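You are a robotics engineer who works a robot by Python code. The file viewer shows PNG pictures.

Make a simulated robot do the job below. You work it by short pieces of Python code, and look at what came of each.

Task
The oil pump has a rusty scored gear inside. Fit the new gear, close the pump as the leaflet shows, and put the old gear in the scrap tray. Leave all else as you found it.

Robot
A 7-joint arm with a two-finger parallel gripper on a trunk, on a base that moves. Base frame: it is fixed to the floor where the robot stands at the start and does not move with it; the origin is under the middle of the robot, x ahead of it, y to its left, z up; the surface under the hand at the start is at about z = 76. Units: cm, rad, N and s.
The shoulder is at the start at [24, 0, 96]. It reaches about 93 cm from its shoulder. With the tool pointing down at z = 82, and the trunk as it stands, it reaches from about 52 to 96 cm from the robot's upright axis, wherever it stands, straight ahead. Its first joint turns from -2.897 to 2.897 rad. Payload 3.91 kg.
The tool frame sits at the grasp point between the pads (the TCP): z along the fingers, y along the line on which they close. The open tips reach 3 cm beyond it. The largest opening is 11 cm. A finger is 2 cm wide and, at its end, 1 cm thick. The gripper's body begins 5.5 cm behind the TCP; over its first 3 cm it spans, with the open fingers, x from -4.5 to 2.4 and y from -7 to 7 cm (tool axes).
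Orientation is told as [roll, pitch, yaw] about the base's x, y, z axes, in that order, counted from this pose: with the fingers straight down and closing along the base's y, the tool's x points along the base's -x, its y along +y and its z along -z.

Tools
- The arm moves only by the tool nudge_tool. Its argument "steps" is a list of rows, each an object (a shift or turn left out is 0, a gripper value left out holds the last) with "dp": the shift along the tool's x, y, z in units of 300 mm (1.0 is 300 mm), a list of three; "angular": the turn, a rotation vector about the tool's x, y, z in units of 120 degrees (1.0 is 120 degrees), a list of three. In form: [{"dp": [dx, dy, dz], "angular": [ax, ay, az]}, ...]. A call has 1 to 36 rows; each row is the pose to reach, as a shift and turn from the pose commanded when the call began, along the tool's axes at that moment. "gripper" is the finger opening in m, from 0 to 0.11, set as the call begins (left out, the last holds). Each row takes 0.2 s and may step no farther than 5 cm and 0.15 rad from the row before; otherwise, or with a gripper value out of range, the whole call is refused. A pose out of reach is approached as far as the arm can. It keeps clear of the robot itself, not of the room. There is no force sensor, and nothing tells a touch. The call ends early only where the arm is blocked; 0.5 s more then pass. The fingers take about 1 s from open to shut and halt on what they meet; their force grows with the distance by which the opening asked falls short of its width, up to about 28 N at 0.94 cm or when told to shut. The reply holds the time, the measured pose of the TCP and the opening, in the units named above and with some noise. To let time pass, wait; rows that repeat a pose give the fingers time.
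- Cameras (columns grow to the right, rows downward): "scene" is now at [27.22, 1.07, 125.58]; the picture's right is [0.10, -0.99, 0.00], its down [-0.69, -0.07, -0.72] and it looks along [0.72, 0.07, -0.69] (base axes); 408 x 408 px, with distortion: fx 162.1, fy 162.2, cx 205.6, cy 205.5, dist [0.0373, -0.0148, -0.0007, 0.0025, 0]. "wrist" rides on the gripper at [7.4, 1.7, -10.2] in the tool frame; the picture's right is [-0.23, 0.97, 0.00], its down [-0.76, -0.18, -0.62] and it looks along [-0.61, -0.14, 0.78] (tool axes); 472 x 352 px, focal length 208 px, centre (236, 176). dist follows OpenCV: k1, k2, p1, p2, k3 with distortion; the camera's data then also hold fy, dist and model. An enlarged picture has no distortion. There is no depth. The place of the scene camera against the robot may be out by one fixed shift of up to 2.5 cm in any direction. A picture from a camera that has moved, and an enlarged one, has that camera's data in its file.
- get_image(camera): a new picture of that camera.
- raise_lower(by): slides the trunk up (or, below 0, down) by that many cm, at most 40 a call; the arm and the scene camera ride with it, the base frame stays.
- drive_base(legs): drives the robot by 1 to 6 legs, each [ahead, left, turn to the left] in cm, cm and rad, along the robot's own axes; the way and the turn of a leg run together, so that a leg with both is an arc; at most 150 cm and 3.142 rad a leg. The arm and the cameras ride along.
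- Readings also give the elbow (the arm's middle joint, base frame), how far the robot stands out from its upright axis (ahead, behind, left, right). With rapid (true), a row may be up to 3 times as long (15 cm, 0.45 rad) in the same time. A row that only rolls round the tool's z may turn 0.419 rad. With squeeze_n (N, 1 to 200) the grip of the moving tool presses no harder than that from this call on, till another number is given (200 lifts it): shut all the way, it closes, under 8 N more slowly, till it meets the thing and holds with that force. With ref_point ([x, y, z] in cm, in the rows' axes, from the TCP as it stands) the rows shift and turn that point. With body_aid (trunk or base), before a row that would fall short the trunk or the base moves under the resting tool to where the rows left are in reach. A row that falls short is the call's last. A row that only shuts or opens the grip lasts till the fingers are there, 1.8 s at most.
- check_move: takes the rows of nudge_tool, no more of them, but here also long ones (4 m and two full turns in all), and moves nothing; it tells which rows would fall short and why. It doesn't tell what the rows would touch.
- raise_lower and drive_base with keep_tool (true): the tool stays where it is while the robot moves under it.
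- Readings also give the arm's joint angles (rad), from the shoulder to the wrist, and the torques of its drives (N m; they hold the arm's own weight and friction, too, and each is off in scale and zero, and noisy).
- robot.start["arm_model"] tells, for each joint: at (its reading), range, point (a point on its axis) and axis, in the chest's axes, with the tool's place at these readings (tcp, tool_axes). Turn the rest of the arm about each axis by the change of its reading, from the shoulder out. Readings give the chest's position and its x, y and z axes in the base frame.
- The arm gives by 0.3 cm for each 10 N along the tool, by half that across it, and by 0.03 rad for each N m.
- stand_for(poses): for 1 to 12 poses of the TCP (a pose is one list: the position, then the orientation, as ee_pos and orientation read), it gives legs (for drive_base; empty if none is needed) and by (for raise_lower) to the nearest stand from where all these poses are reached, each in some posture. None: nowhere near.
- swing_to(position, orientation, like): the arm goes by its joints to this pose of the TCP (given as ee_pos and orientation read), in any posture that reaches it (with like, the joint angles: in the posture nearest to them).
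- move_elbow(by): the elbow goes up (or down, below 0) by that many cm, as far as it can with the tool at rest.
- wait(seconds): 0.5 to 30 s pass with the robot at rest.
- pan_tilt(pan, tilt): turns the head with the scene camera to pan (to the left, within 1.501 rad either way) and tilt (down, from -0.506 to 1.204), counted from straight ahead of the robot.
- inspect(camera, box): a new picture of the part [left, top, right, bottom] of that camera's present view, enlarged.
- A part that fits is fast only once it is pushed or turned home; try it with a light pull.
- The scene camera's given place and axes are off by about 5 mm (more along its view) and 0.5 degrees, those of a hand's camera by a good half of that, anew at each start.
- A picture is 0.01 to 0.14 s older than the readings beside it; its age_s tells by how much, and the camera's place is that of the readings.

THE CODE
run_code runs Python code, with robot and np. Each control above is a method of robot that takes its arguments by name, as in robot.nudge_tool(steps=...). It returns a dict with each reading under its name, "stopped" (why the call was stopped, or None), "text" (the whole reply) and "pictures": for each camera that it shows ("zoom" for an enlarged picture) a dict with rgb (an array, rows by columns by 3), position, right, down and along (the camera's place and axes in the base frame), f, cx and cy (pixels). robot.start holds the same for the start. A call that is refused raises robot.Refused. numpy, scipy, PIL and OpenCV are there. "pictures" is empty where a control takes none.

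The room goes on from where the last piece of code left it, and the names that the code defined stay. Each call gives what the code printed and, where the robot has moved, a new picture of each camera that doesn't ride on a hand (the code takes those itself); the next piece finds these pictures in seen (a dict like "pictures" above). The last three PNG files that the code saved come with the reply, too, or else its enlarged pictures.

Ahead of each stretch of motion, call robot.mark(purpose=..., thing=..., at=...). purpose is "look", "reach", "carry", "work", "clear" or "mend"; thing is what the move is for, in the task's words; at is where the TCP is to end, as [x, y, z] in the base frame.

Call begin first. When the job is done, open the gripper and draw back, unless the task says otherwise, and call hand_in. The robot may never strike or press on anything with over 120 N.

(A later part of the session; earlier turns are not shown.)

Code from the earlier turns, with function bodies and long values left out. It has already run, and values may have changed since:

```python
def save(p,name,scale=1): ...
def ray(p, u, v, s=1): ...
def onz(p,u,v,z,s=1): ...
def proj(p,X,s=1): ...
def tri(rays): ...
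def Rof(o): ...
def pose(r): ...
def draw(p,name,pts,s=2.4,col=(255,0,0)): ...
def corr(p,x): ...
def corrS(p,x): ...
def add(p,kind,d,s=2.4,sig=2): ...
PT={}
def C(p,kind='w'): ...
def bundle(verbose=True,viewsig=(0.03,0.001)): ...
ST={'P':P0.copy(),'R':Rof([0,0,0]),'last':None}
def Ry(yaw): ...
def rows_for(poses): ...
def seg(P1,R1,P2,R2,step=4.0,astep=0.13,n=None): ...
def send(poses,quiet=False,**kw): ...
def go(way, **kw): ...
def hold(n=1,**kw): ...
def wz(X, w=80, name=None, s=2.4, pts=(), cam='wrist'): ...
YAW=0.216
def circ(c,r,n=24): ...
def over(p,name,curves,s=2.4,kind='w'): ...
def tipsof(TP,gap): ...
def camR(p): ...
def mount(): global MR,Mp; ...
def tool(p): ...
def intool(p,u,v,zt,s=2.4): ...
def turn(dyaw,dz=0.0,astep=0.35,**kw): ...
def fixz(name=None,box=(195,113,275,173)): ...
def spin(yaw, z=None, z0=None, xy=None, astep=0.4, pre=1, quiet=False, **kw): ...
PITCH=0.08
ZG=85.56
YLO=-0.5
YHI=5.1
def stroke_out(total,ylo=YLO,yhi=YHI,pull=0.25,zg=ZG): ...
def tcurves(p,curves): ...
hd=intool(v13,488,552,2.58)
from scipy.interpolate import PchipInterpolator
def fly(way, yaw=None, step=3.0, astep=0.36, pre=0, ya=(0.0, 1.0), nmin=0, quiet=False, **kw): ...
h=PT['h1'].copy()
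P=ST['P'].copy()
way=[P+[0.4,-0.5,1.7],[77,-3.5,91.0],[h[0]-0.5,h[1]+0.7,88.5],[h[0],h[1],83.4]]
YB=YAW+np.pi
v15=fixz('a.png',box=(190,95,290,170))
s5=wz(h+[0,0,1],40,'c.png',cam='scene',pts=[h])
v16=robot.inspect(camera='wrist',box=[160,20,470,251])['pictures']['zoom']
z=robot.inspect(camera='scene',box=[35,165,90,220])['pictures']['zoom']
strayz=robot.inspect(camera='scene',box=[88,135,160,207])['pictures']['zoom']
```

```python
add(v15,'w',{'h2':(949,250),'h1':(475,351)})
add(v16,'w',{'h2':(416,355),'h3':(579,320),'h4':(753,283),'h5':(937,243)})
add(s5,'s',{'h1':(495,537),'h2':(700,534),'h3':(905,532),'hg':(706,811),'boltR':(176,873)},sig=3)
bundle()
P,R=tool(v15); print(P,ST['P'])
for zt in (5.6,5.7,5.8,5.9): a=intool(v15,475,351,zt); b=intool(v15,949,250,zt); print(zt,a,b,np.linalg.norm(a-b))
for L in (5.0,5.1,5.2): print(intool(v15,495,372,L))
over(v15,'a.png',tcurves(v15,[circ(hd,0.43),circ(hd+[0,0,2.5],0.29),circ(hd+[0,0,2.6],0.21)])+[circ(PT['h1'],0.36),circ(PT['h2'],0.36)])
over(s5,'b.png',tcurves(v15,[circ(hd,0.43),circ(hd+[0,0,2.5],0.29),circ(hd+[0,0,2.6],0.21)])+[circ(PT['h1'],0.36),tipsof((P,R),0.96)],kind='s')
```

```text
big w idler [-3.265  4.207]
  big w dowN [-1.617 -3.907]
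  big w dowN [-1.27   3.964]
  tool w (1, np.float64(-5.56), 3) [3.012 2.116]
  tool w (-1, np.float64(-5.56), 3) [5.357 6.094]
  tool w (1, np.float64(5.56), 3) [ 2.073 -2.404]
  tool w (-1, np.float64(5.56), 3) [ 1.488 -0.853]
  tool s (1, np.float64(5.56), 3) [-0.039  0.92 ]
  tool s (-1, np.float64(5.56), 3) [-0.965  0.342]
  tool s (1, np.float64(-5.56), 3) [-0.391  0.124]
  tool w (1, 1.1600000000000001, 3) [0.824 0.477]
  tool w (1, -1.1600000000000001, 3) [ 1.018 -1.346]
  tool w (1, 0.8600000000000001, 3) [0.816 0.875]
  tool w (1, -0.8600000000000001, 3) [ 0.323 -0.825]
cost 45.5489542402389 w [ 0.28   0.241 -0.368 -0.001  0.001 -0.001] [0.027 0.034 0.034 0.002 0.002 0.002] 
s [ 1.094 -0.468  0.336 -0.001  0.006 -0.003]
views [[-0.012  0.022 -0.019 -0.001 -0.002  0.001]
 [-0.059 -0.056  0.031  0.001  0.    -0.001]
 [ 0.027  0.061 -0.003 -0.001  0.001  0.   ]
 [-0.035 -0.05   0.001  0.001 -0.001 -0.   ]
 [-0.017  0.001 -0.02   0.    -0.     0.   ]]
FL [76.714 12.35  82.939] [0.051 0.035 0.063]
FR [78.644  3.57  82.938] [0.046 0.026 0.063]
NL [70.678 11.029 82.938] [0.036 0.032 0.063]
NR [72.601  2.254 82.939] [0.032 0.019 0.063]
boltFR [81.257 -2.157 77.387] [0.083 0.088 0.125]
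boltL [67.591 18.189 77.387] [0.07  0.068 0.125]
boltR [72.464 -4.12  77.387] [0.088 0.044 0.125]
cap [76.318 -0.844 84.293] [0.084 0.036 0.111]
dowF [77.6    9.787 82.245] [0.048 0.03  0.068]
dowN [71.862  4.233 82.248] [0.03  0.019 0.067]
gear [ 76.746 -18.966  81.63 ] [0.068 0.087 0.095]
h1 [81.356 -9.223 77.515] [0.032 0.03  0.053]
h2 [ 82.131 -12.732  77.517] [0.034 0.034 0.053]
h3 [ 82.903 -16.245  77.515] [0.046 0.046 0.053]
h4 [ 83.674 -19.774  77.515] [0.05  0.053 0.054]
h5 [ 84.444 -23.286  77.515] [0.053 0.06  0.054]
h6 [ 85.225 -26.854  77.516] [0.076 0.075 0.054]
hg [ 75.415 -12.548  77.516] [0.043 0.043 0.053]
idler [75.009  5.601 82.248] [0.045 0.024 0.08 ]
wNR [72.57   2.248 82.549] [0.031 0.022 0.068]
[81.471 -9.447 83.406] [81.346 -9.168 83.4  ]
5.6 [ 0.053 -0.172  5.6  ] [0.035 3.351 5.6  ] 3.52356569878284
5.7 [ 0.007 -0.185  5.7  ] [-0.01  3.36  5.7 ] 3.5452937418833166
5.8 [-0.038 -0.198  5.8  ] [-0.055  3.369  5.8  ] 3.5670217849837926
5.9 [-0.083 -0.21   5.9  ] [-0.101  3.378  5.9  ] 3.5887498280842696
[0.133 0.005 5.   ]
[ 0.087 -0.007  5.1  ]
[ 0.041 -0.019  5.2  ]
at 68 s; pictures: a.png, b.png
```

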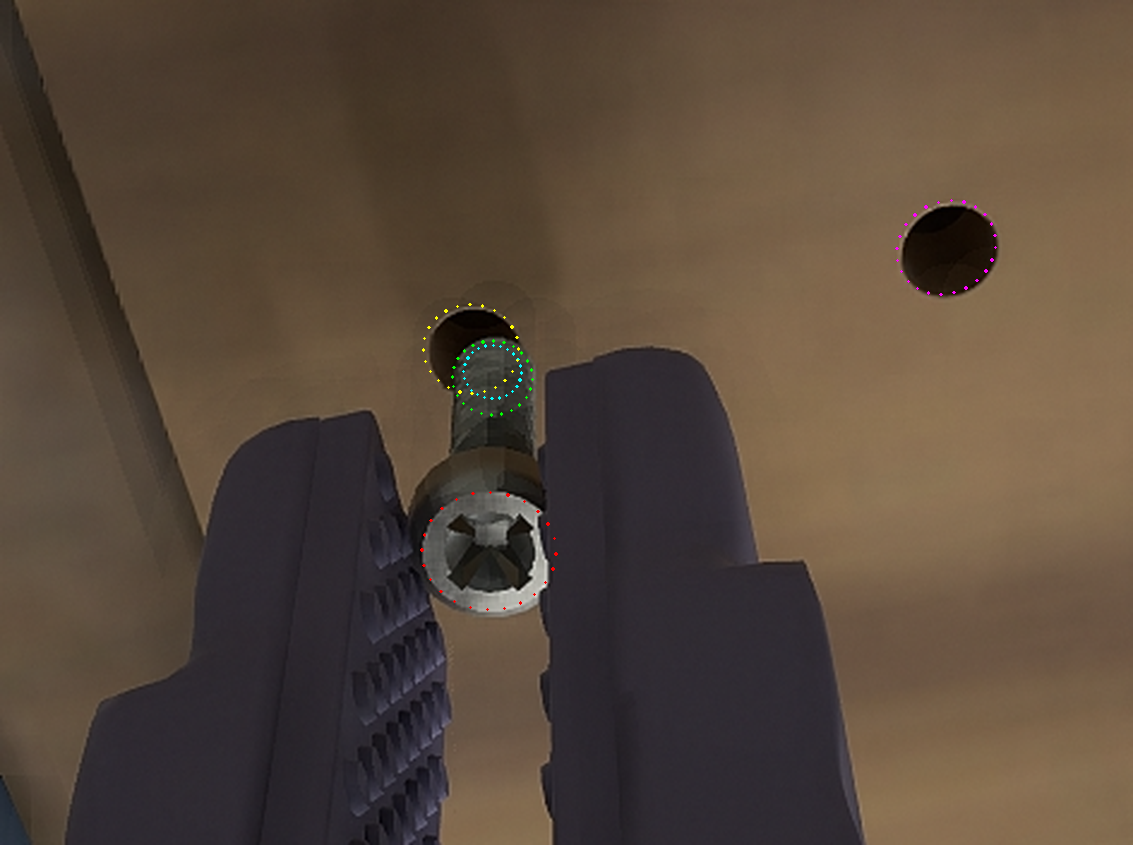

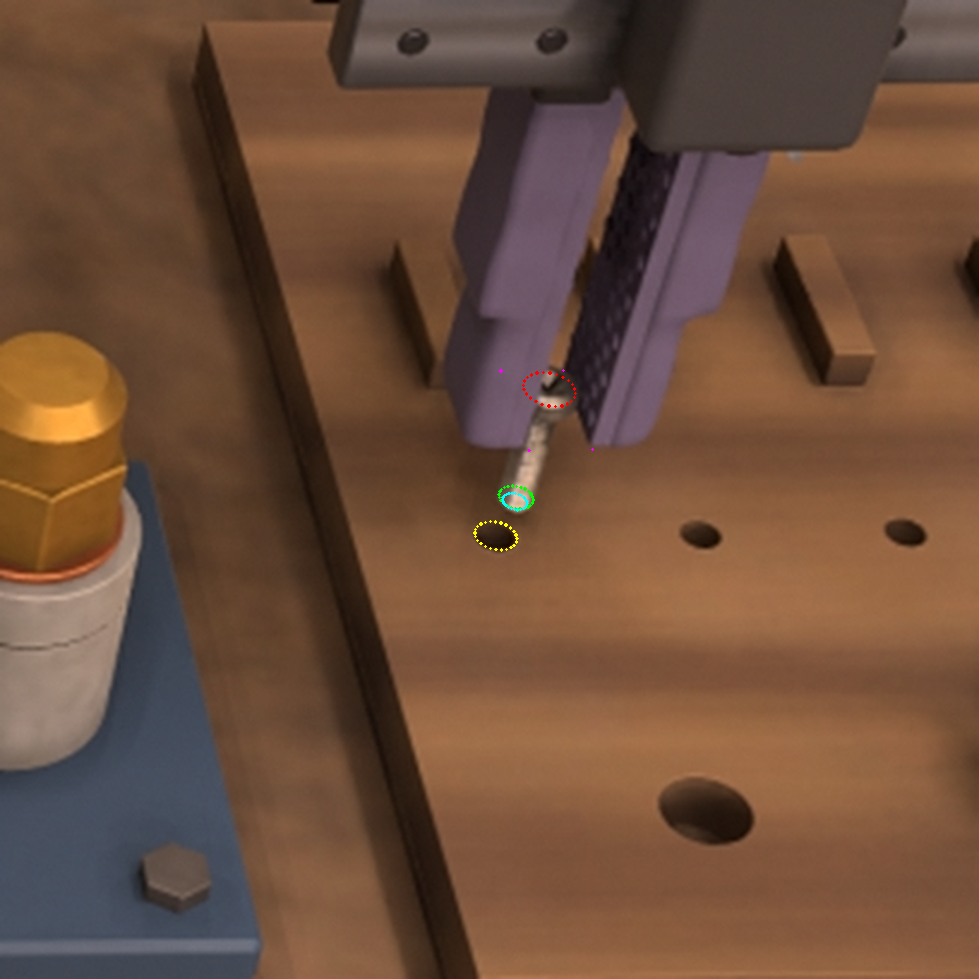

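```python
from scipy.ndimage import map_coordinates, gaussian_filter
def tproj(p,X):
    P,R=tool(p); q=C(p); d=(np.atleast_2d(X)@R.T+P)-q['position']; zc=d@q['along']
    return np.c_[q['cx']+q['f']*(d@q['right'])/zc,q['cy']+q['f']*(d@q['down'])/zc]
def fitcirc(p,c,r,arc=(0,360),pol=0,search=0.3,freer=False,sm=0.8):
    # circle in a plane of the tool frame (z=c[2]); angle 0 = tool +x (top of the picture); pol=+1: brighter outside
    g=gaussian_filter(np.asarray(p['rgb'],float).mean(2),sm); g=np.log(g+12)
    a=np.radians(np.linspace(arc[0],arc[1],90,endpoint=False)); U=np.c_[np.cos(a),np.sin(a),0*a]
    def samp(X): uv=tproj(p,X); return map_coordinates(g,[uv[:,1],uv[:,0]],order=1,mode='nearest')
    def score(x,y,rr):
        cc=np.array([x,y,c[2]]); d=samp(cc+U*(rr+0.015))-samp(cc+U*(rr-0.015))
        d=np.abs(d) if pol==0 else d*pol
        return np.mean(np.sign(d)*np.sqrt(np.abs(np.clip(d,-.4,.4))))
    best=(c[0],c[1],r)
    for w,st in ((search,0.02),(0.024,0.004)):
        xs=np.arange(-w,w+1e-9,st); rs=[0] if not freer else np.arange(-2,3)*st
        cand=[(best[0]+i,best[1]+j,best[2]+k) for i in xs for j in xs for k in rs]
        sc=[score(*q) for q in cand]; best=cand[int(np.argmax(sc))]
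    return np.array([best[0],best[1],c[2]]),best[2],max(sc)
def w2t(p,X): P,R=tool(p); return R.T@(np.array(X)-P)
def t2w(p,X): P,R=tool(p); return P+R@np.array(X)
print(fitcirc(v15,w2t(v15,PT['h2']),0.34,pol=1,freer=True), fitcirc(v15,w2t(v15,PT['h1']),0.34,arc=(-130,40),pol=1))
def tstep(d,step=1.0,**kw):
    return go([(ST['P']+ST['R']@np.array(d,float),None,step)],**kw)
r=tstep([-0.13,-0.19,0.55],0.3)
v17=fixz(box=(190,95,290,170))
c2=fitcirc(v17,w2t(v17,PT['h2']),0.34,pol=1); print(c2, 'h1 from h2',c2[0]-ST['R'].T@(PT['h2']-PT['h1']))
over(v17,'a.png',tcurves(v17,[circ(c2[0],0.34),circ(c2[0]-ST['R'].T@(PT['h2']-PT['h1']),0.34),circ([0.045,-0.02,5.1],0.29)]))
s5=wz(h+[0,0,1],40,'c.png',cam='scene')
```

```text
(array([-0.122,  3.363,  5.884]), np.float64(0.34), np.float64(0.6324555320336759)) (array([-0.113, -0.223,  5.891]), 0.34, np.float64(0.6324555320336759))
t 68.6 pos [81.24 -8.99 82.93] err [0.061 0.02  0.08 ] ori [-0.002, 0.0, -2.924] aerr [0.002 0.    0.002] gap 0.96 stop None
   q [-0.579, 1.738, 1.567, 1.456, 1.405, 1.593, -1.098] tau [0.39, 18.65, -8.05, -2.66, 0.21, -0.3, -0.08] chest [13.93, 0.03, 96.0]
(array([-0.001,  3.677,  5.435]), 0.34, np.float64(0.6324555320336759)) h1 from h2 [-0.006  0.083  5.437]
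at 69 s; pictures: scene, a.png, c.png
```

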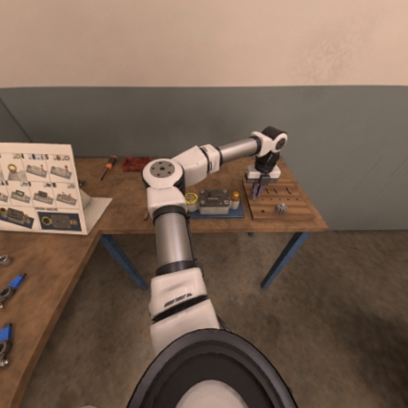

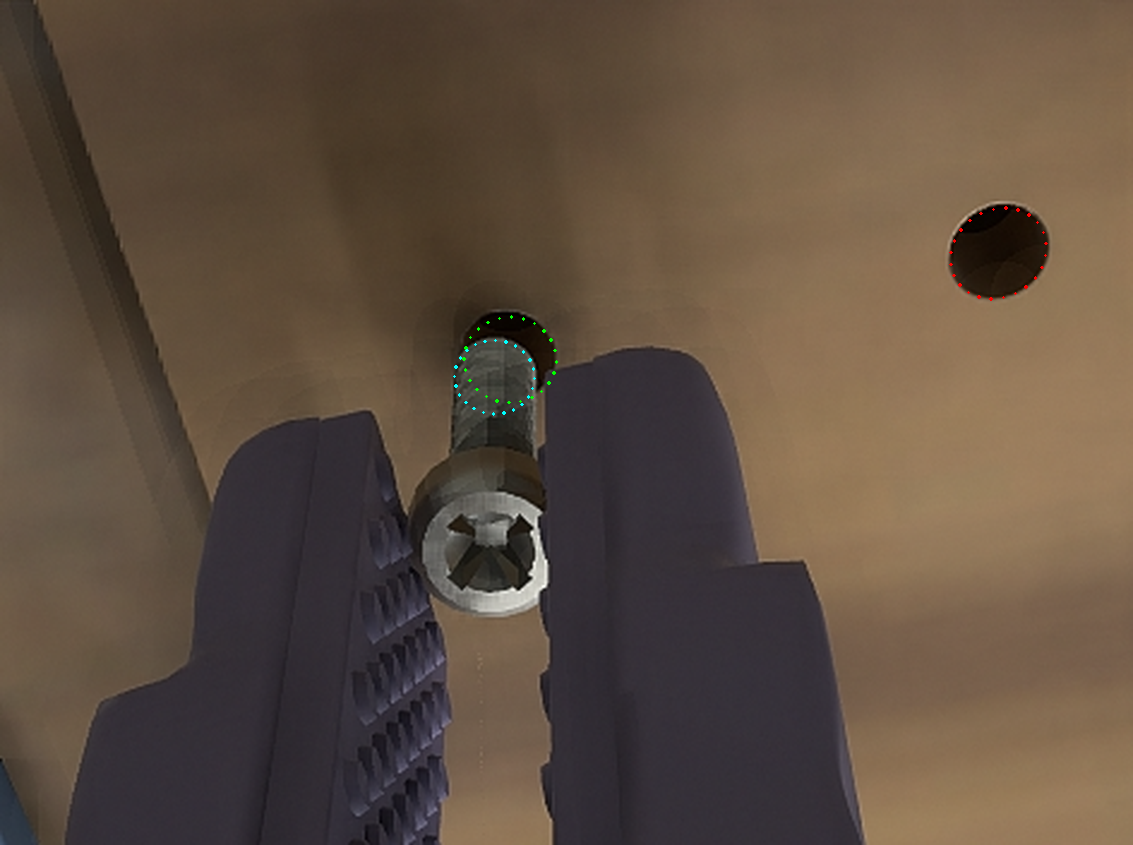

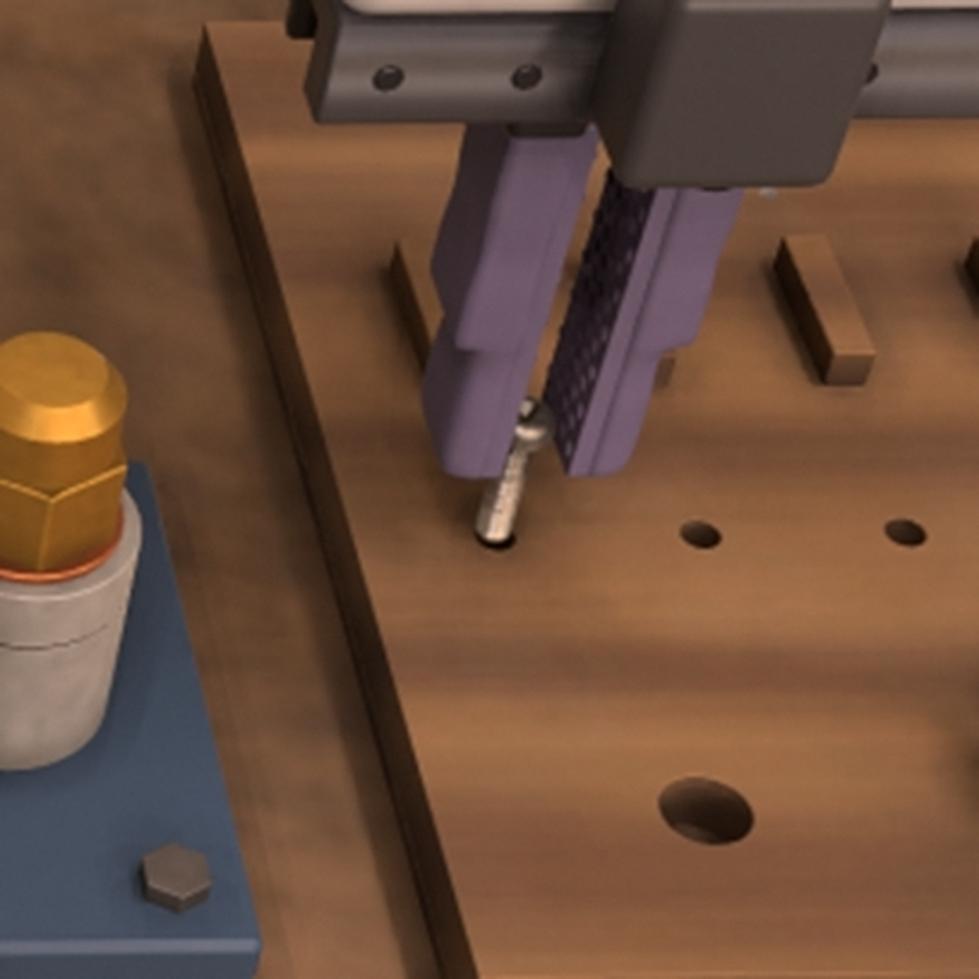

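```python
def fitcirc(p,c,r,arc=(0,360),pol=0,search=0.3,freer=False,sm=0.8):
    g=gaussian_filter(np.asarray(p['rgb'],float).mean(2),sm); g=np.log(g+25)
    a=np.radians(np.linspace(arc[0],arc[1],90,endpoint=False)); U=np.c_[np.cos(a),np.sin(a),0*a]
    P,R=tool(p); q=C(p); A=np.array([q['right'],q['down'],q['along']]); Mx=A@R; t=A@(P-q['position'])
    def samp(X):
        d=X@Mx.T+t; return map_coordinates(g,[(q['cy']+q['f']*d[...,1]/d[...,2]).ravel(),(q['cx']+q['f']*d[...,0]/d[...,2]).ravel()],order=1,mode='nearest').reshape(d.shape[:-1])
    best=np.array([c[0],c[1],r],float)
    for w,st in ((search,0.02),(0.024,0.004)):
        xs=np.arange(-w,w+1e-9,st); rs=[0] if not freer else np.arange(-3,4)*st
        cand=best+np.array([(i,j,k) for i in xs for j in xs for k in rs])
        cc=np.c_[cand[:,:2],np.full(len(cand),c[2])][:,None,:]; rr=cand[:,2][:,None,None]
        d=samp(cc+U*(rr+0.012))-samp(cc+U*(rr-0.012)); d=np.abs(d) if pol==0 else d*pol
        sc=(np.sign(d)*np.sqrt(np.abs(d))).mean(1); best=cand[np.argmax(sc)]
    return np.array([best[0],best[1],c[2]]),round(best[2],3),round(sc.max(),3)
v17=fixz(box=(190,95,290,170))
print(fitcirc(v17,w2t(v17,PT['h2']),0.34,pol=1,freer=True), fitcirc(v17,w2t(v17,PT['h1']),0.345,arc=(-30,110),pol=1))
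P=ST['P']+ST['R']@np.array([-0.01,0.08,0.03])
r=go([(P,None,1),(P-[0,0,0.4],None,0.2),(P-[0,0,1.2],None,0.4)])
v18=fixz('a.png',box=(190,95,290,170)); s5=wz(h+[0,0,1],40,'c.png',cam='scene')
print(fitcirc(v18,w2t(v18,PT['h1']),0.345,arc=(-90,90),pol=1))
```

```text
(array([0.015, 3.677, 5.435]), np.float64(0.348), np.float64(0.764)) (array([0.036, 0.064, 5.443]), np.float64(0.345), np.float64(0.653))
t 69.8 pos [81.25 -9.16 81.54] err [ 0.064 -0.07  -0.08 ] ori [-0.002, -0.002, -2.924] aerr [0.002 0.002 0.002] gap 0.96 stop None
   q [-0.578, 1.723, 1.583, 1.463, 1.417, 1.576, -1.103] tau [-0.35, 18.97, -8.66, -1.74, 0.11, -0.13, -0.04] chest [13.93, 0.03, 96.0]
(array([ 0.115, -0.029,  4.151]), np.float64(0.345), np.float64(0.373))
at 70 s; pictures: scene, a.png, c.png
```

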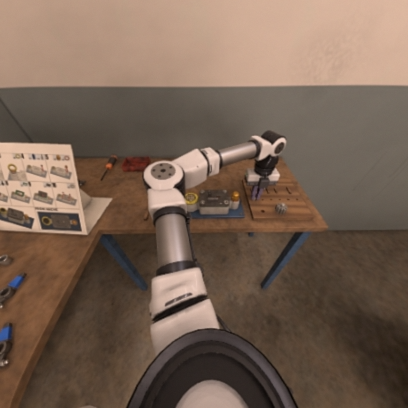

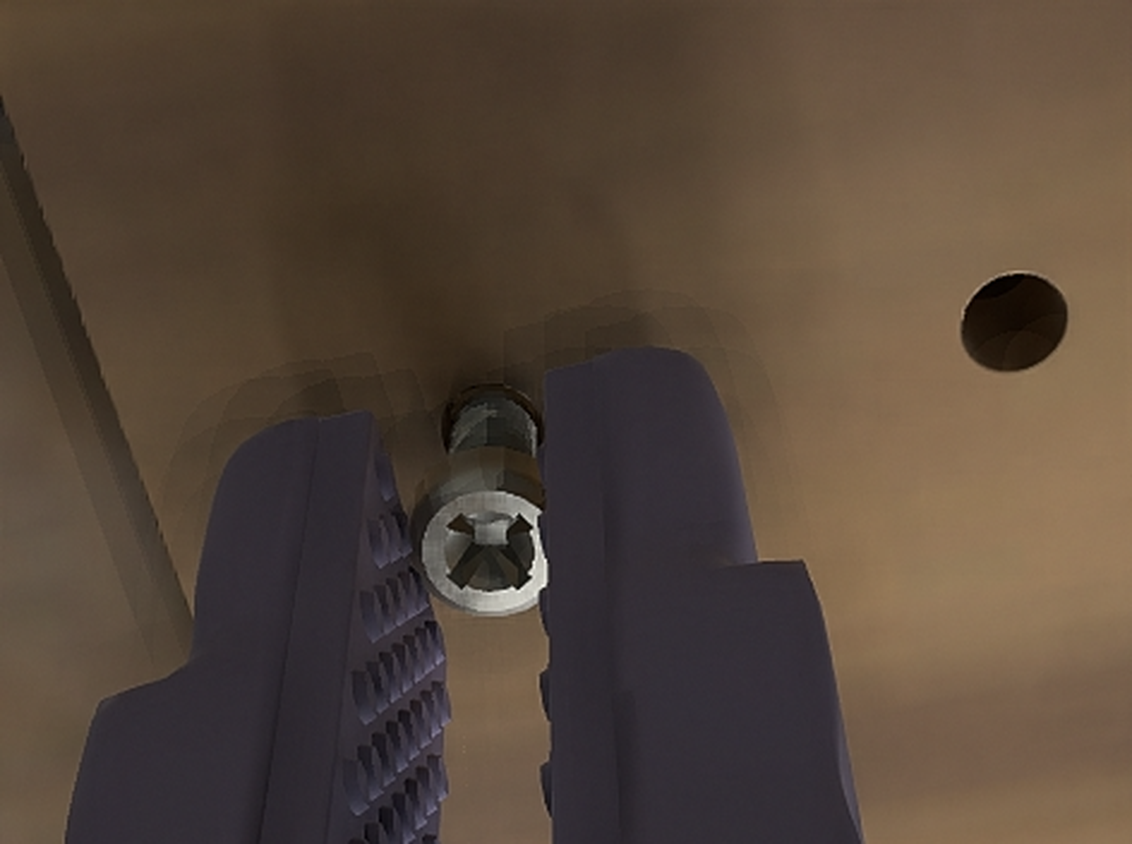

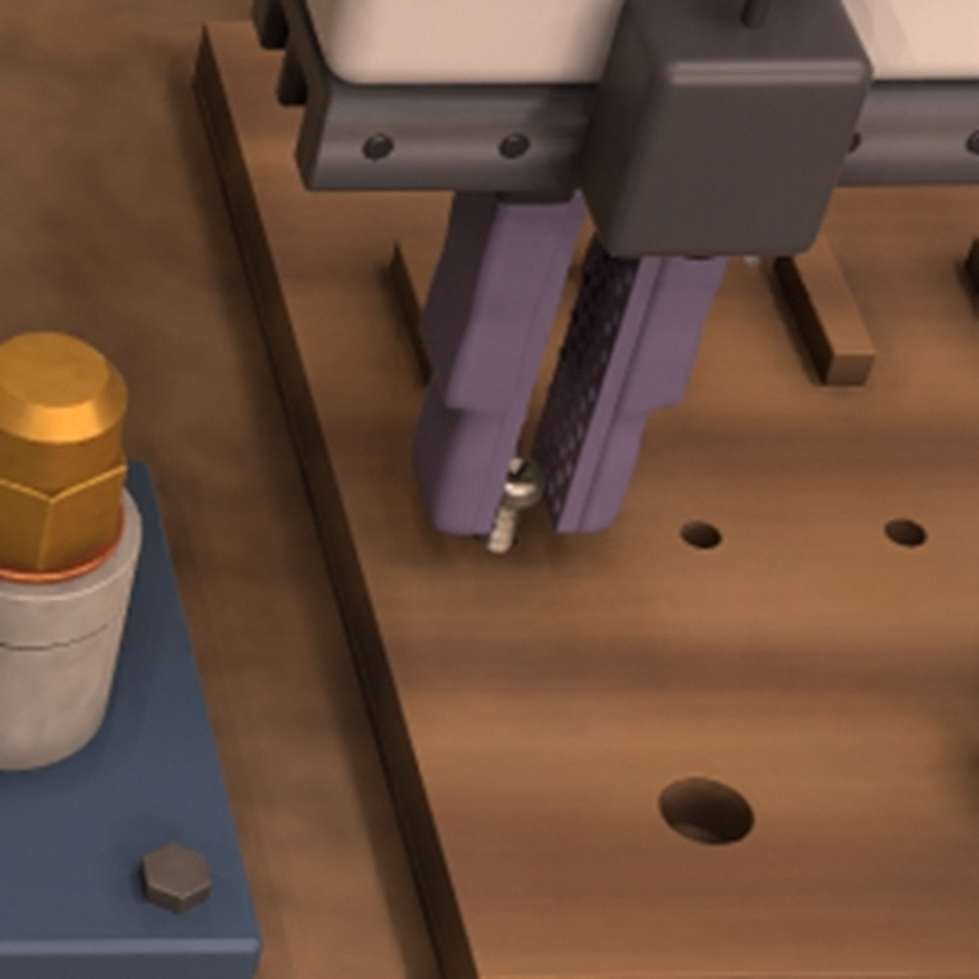

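```python
robot.mark(purpose='clear',thing='near right cover screw',at=list(ST['P']+[0,0,3]))
r=hold(1,gripper=0.016)
v19=fixz('a.png',box=(190,95,290,170)); s5=wz(h+[0,0,1],40,'c.png',cam='scene')
PARK={'NR':ST['P'].copy()}
n=PT['FR'].copy(); P=ST['P'].copy()
robot.mark(purpose='reach',thing='far right cover screw',at=[n[0],n[1],85.56])
r=fly([P+[0,0,2.5],[81.2,-7,88.3],[80,-1,89.8],[n[0],n[1]-0.3,88.8],[n[0],n[1],86.5]],YAW,ya=(0.1,0.95))
v20=fixz(box=(190,95,290,170))
c=fitcirc(v20,w2t(v20,n),0.44,search=0.4,freer=True); cw=fitcirc(v20,w2t(v20,n-[0,0,0.4]),0.9,search=0.4,pol=-1,freer=True); print(c,cw,w2t(v20,n))
over(v20,'b.png',tcurves(v20,[circ(c[0],c[1]),circ(cw[0],cw[1])]))
```

```text
t 70.6 pos [81.19 -9.06 81.59] err [ 0.004  0.03  -0.03 ] ori [-0.002, 0.0, -2.924] aerr [0.002 0.    0.002] gap 1.59 stop None
   q [-0.579, 1.721, 1.583, 1.464, 1.419, 1.574, -1.103] tau [0.63, 18.45, -8.65, -1.73, 0.06, -0.13, -0.06] chest [13.93, 0.03, 96.0]
t 76.3 pos [78.69  3.49 86.47] err [ 0.046 -0.08  -0.03 ] ori [0.001, 0.0, 0.214] aerr [ 0.001  0.    -0.002] gap 1.59 stop None
   q [-0.857, 1.691, 1.408, 1.571, 1.45, 1.733, 2.192] tau [-0.89, 17.18, -8.27, -0.97, 0.22, -0.12, -0.1] chest [13.93, 0.03, 95.96]
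(array([0.02 , 0.063, 3.674]), np.float64(0.436), np.float64(0.39)) (array([0.044, 0.062, 4.074]), np.float64(0.9), np.float64(0.447)) [0.088 0.071 3.674]
at 76 s; pictures: scene, a.png, c.png, b.png
```

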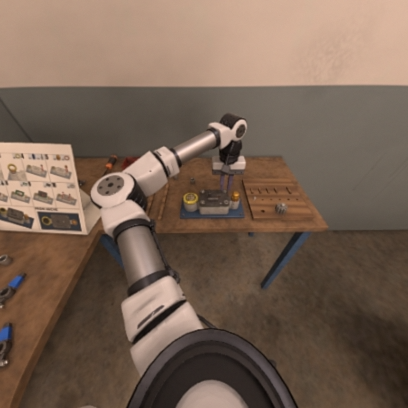

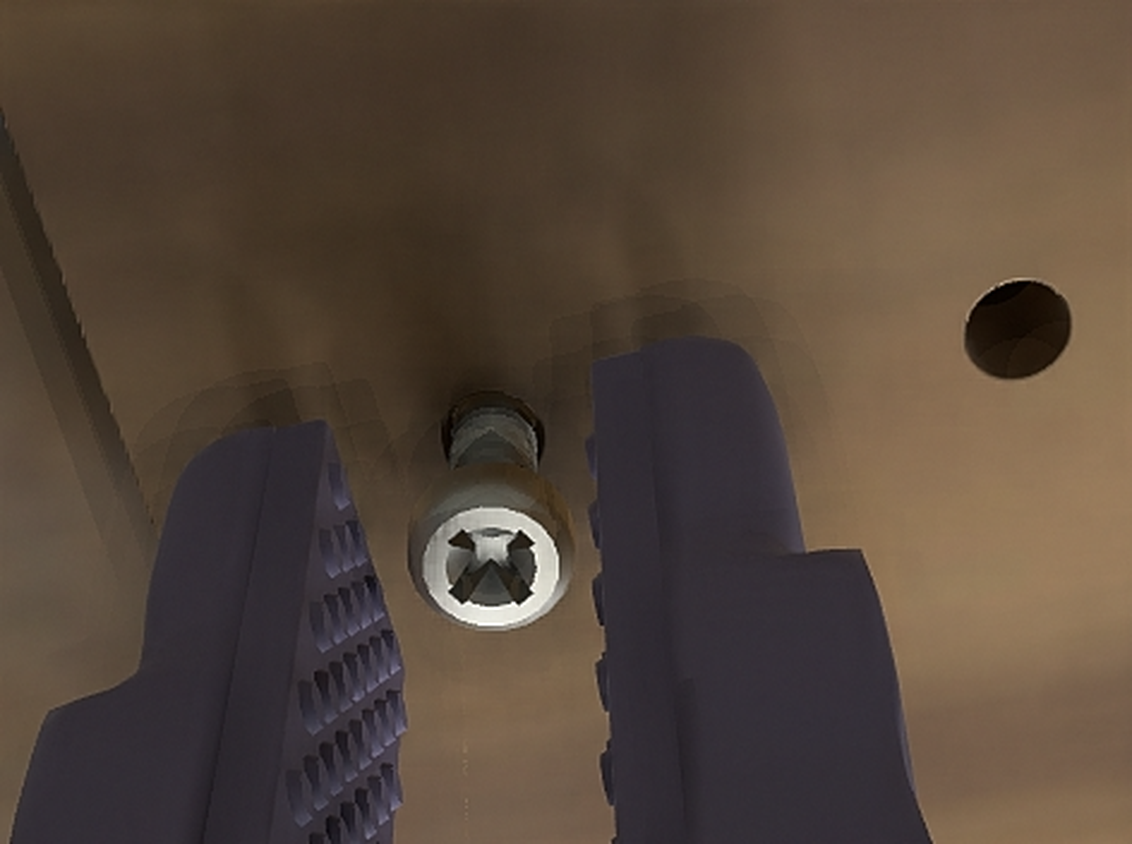

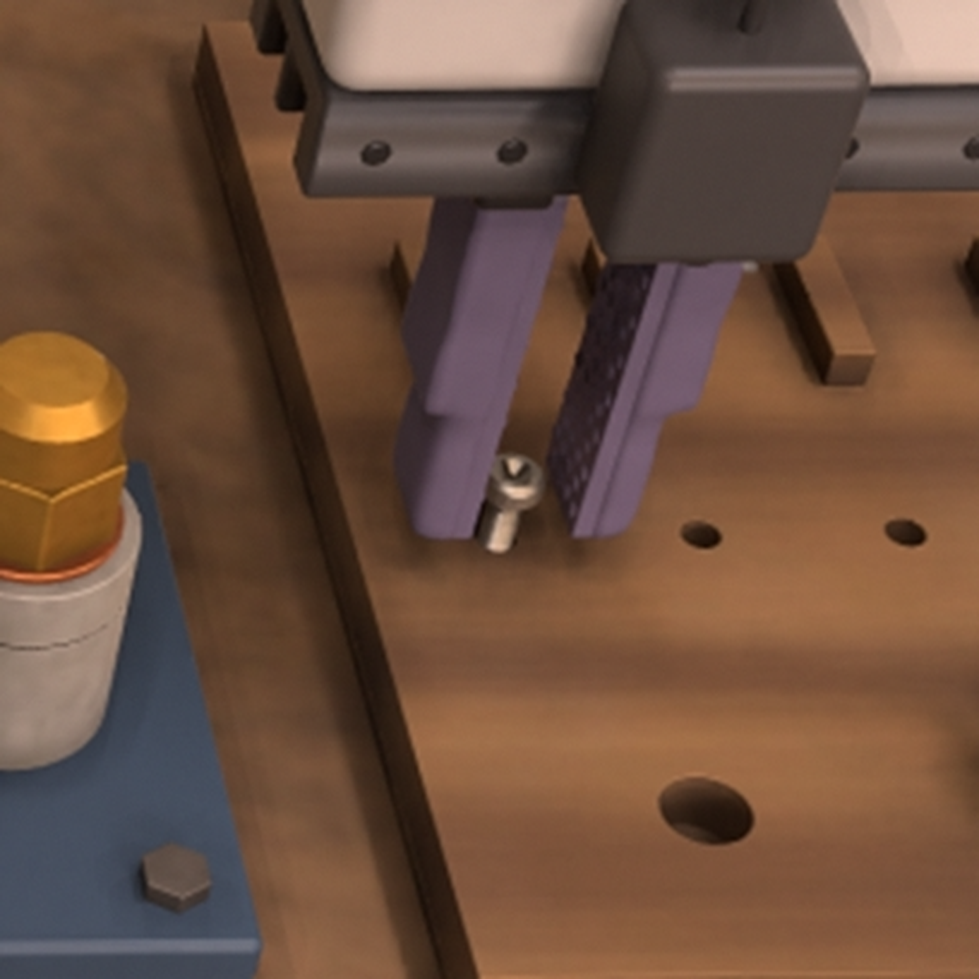

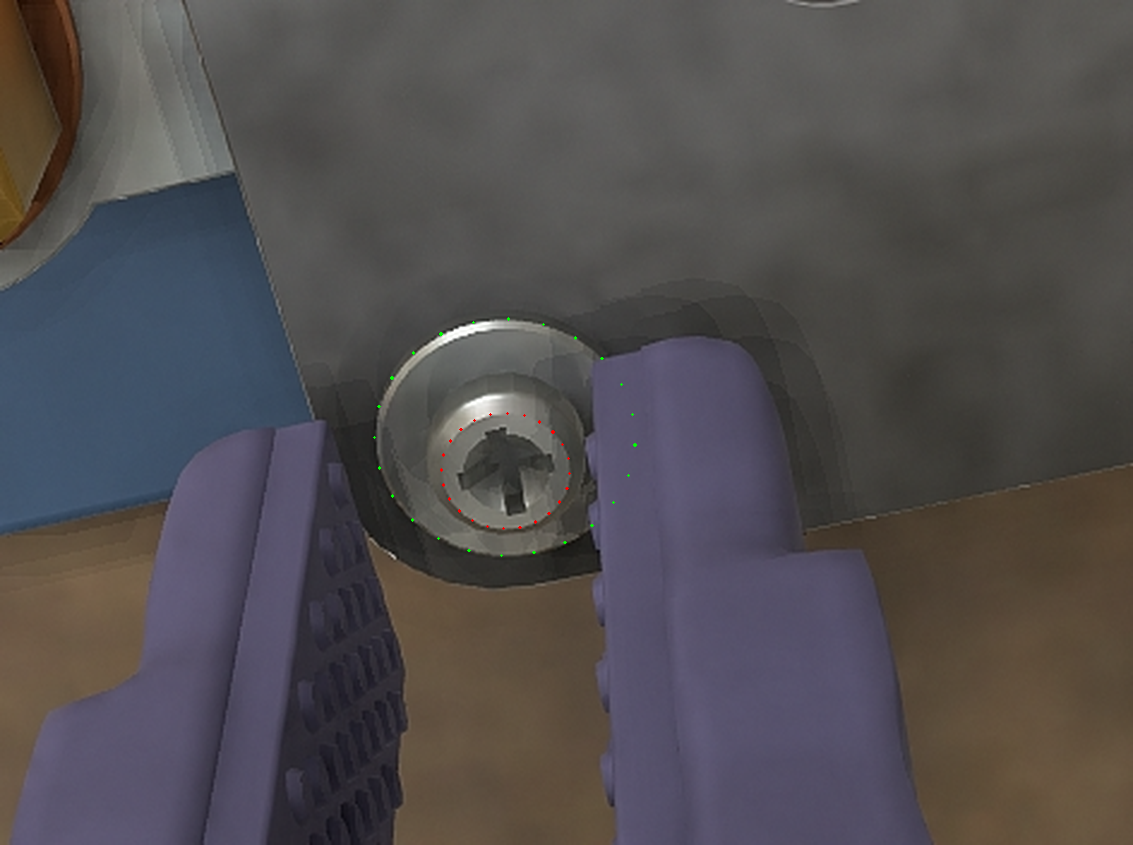

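```python
BX=(190,95,290,170)
def zest(p): return np.mean([ST['P'][2],ST['last']['ee_pos'][2],tool(p)[0][2]])
def findscrew(p,n,name=None):
    g=w2t(p,n); g[2]=zest(p)-n[2]
    c=fitcirc(p,g,0.436,search=0.4); cw=fitcirc(p,g+[0,0,0.4],0.9,search=0.4,pol=-1)
    print('head',c,'washer',cw)
    if name: over(p,name,tcurves(p,[circ(c[0],c[1]),circ(cw[0],cw[1])]))
    return c[0],cw[0]
def unscrew(key,xy,gap=0.015):
    go([([xy[0],xy[1],ZG],None,0.5)])
    robot.mark(purpose='work',thing=key+' cover screw',at=[xy[0],xy[1],ZG+0.4])
    y0=ST['yaw']; tot=YHI-y0
    r=spin(YHI,z=ZG+0.06+PITCH*tot/2/np.pi,gripper=0.0,quiet=True); print('first',r['ee_pos'],r['finger_gap'],r['joint torques'],r['joint angles'][6])
    fixz('a.png')
    if not 0.85<r['finger_gap']<1.1 or r['stopped']: return tot
    for i in range(5):
        z=ZG-0.03+PITCH*tot/2/np.pi
        r=spin(YLO,z0=z,gripper=gap,quiet=True); q7=r['joint angles'][6]
        if r['stopped']: print(r['text']); return tot
        tot+=YHI-YLO; pull=0.25 if i==4 else 0.04
        r=spin(YHI,z0=z+pull if i==4 else None,z=ZG-0.03+PITCH*tot/2/np.pi+pull,gripper=0.0,quiet=True)
        print('turns %.2f'%(tot/2/np.pi),'e %.2f'%(r['ee_pos'][2]-ST['P'][2]),r['ee_pos'],r['finger_gap'],r['joint torques'],q7,r['joint angles'][6])
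        if not 0.85<r['finger_gap']<1.1 or r['stopped']: return tot
        if i==3: fixz('b.png')
    fixz('c.png'); return tot
c,cw=findscrew(v20,n)
off=(c+cw)/2; xy=(ST['P']+ST['R']@np.array([off[0],off[1],0]))[:2]; print(xy,n)
XY={'NR':np.array([72.604,2.263]),'FR':(xy+n[:2])/2}
tot=unscrew('far right',XY['FR'])
```

```text
head (array([0.064, 0.075, 3.589]), np.float64(0.436), np.float64(0.385)) washer (array([0.084, 0.079, 3.989]), np.float64(0.9), np.float64(0.44))
[78.555  3.629] [78.644  3.57  82.938]
t 77.0 pos [78.6   3.45 85.66] err [ 0.    -0.149  0.1  ] ori [0.001, 0.0, 0.216] aerr [ 0.001  0.    -0.   ] gap 1.59 stop None
   q [-0.86, 1.679, 1.419, 1.583, 1.461, 1.721, 2.187] tau [-0.1, 18.04, -8.51, -0.51, 0.13, -0.11, -0.12] chest [13.93, 0.03, 95.96]
first [78.63, 3.69, 85.71] 0.95 [4.36, 17.18, -8.55, -1.89, -0.71, -0.44, -0.1] -2.648
turns 1.67 e 0.06 [78.62, 3.64, 85.76] 0.96 [1.56, 16.7, -7.81, -1.3, -0.52, 0.04, -0.08] 2.909 -2.646
turns 2.56 e 0.01 [78.66, 3.71, 85.78] 0.99 [2.41, 16.47, -9.03, -1.74, -0.71, -0.1, -0.11] 2.906 -2.648
turns 3.45 e -0.05 [78.69, 3.65, 85.8] 0.97 [-0.14, 17.25, -8.28, -3.37, 0.11, -0.19, -0.09] 2.904 -2.637
turns 4.34 e 0.05 [78.72, 3.63, 85.97] 0.99 [0.82, 17.52, -7.99, -1.79, -0.5, 0.37, -0.09] 2.902 -2.646
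turns 5.23 e -0.02 [78.68, 3.6, 86.18] 0.96 [2.77, 18.15, -8.88, -2.79, -0.51, -0.52, -0.18] 2.906 -2.644
at 121 s; pictures: scene, a.png, b.png, c.png
```

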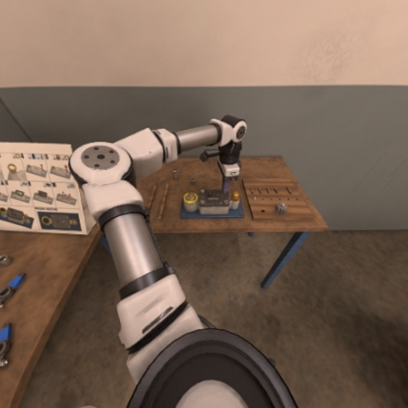

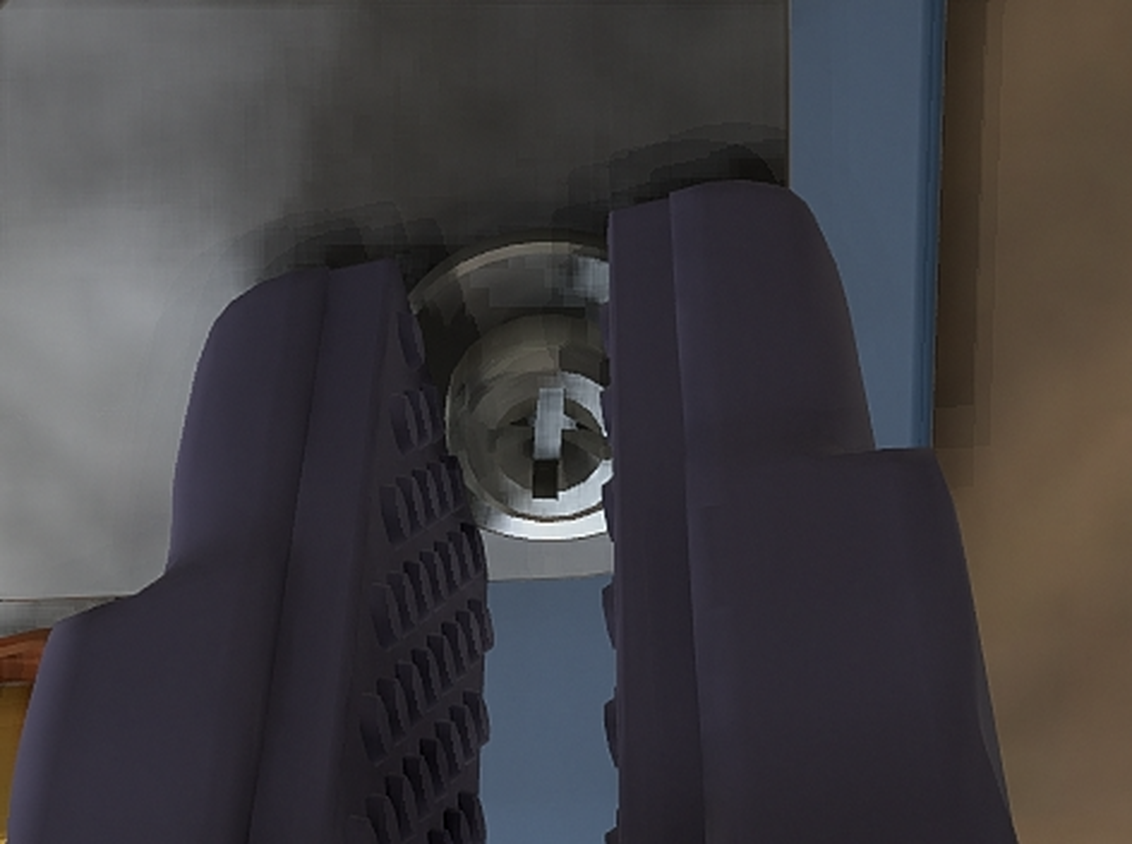

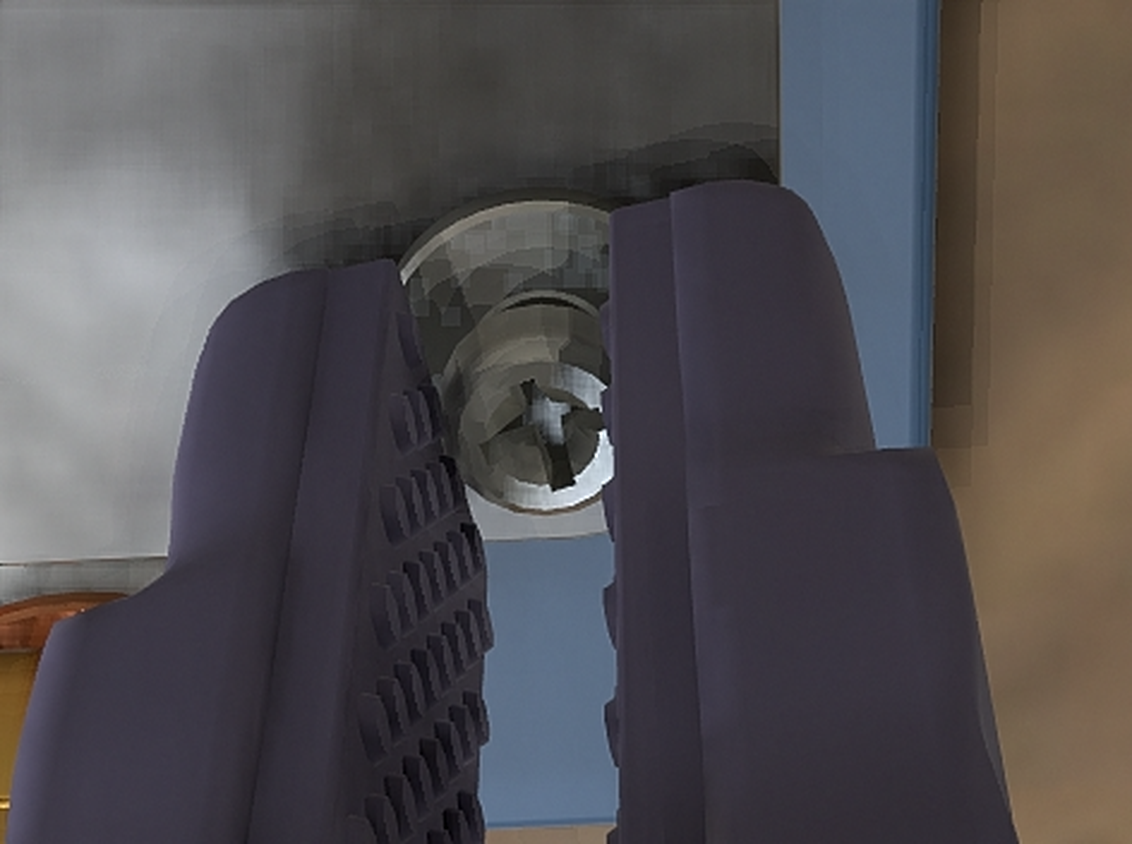

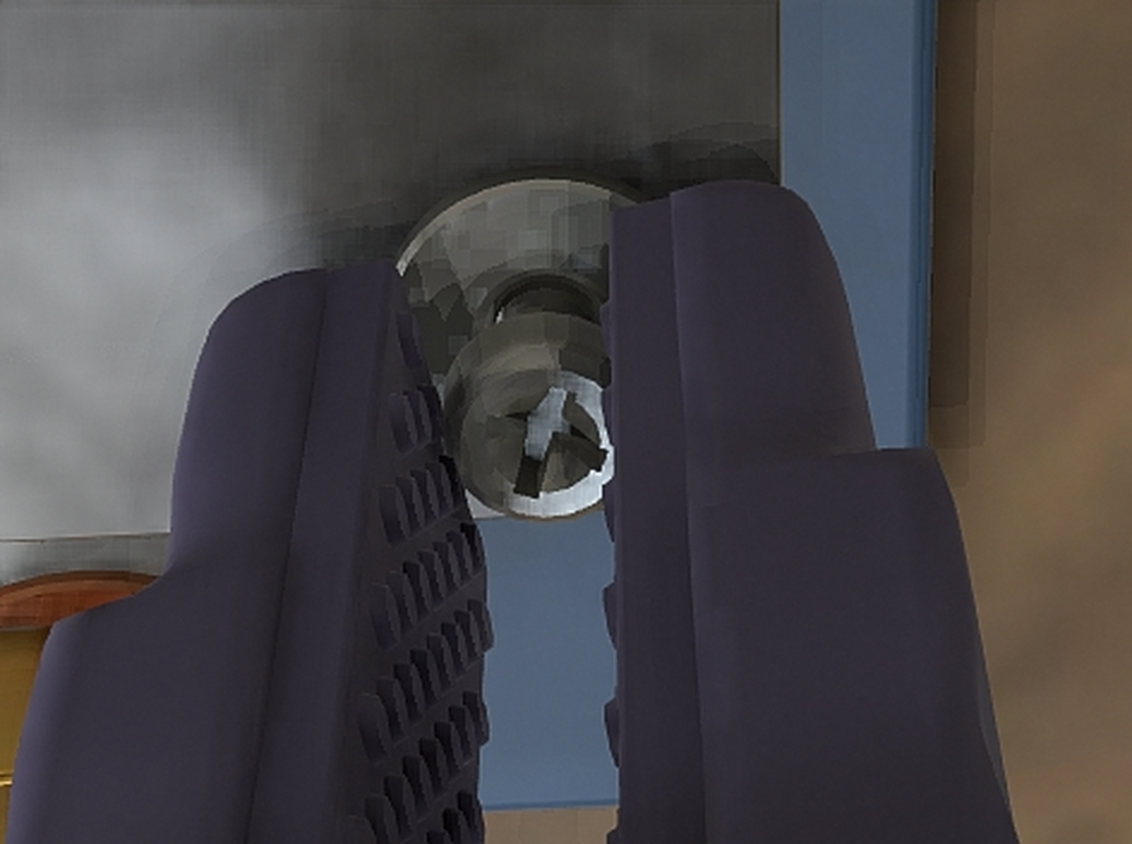

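```python
def lift_screw(dxy=(0,0)):
    P=ST['P']+np.array([dxy[0],dxy[1],0])
    r=go([(P+[0,0,0.2],None,0.4),(P+[0,0,0.9],None,0.4),(P+[0,0,2.4],None,0.8)]); return r
def screw_in_hand(p,name=None,extra=[]):
    c=fitcirc(p,[0.03,-0.02,2.56],0.436,arc=(-170,30),search=0.2)
    t=fitcirc(p,[c[0][0],c[0][1],5.1],0.29,arc=(-80,80),search=0.16)
    print('head',c,'tip',t)
    if name: over(p,name,tcurves(p,[circ(c[0],c[1]),circ(t[0],t[1])]+extra))
    return c[0],t[0]
def to_hole(k,via):
    h=PT[k]; P=ST['P'].copy()
    r=fly(via+[[h[0]-0.2,h[1]+0.4,86.0],[h[0],h[1],83.2]],YB)
    return r
def holefit(p,k,kn):
    g=w2t(p,PT[kn]); g[2]=zest(p)-PT[kn][2]
    c=fitcirc(p,g,0.347,pol=1,search=0.4); d=c[0]-ST['R'].T@(PT[kn]-PT[k]); print('next hole',c,'-> hole',d); return d
h=PT['h2']
robot.mark(purpose='carry',thing='far right cover screw',at=[h[0],h[1],81.7])
r=lift_screw((0.04,0.08))
v=fixz('b.png',box=BX)
if abs(r['ee_pos'][2]-ST['P'][2])<0.25 and r['finger_gap']>0.85:
    P=ST['P'].copy(); to_hole('h2',[P+[0.3,-0.5,1.6],[81.3,-3,90.2]])
    v=fixz(box=BX); d=holefit(v,'h2','h3'); c,t=screw_in_hand(v,'a.png',[circ(d,0.347)])
```

```text
t 121.9 pos [78.78  3.59 88.61] err [ 0.14  -0.089  0.011] ori [0.001, -0.001, -1.181] aerr [-0.001 -0.001  0.002] gap 0.96 stop None
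   q [-0.867, 1.95, 1.618, 1.548, 1.192, 1.532, -2.623] tau [1.12, 16.92, -8.18, -3.79, 0.07, 0.02, 0.06] chest [14.05, 0.07, 95.95]
t 125.0 pos [ 82.07 -12.77  83.19] err [-0.061 -0.038 -0.01 ] ori [-0.001, 0.001, -2.923] aerr [ 0.001 -0.001  0.003] gap 0.96 stop None
   q [-0.482, 1.77, 1.609, 1.381, 1.368, 1.569, -1.117] tau [-0.16, 20.0, -8.5, -1.61, 0.12, -0.09, -0.16] chest [14.05, 0.07, 95.95]
next hole (array([-0.064,  3.428,  5.708]), np.float64(0.347), np.float64(0.747)) -> hole [-0.065 -0.169  5.706]
head (array([ 0.014, -0.02 ,  2.56 ]), np.float64(0.436), np.float64(0.578)) tip (array([ 0.098, -0.004,  5.1  ]), np.float64(0.29), np.float64(0.64))
at 125 s; pictures: scene, b.png, a.png
```

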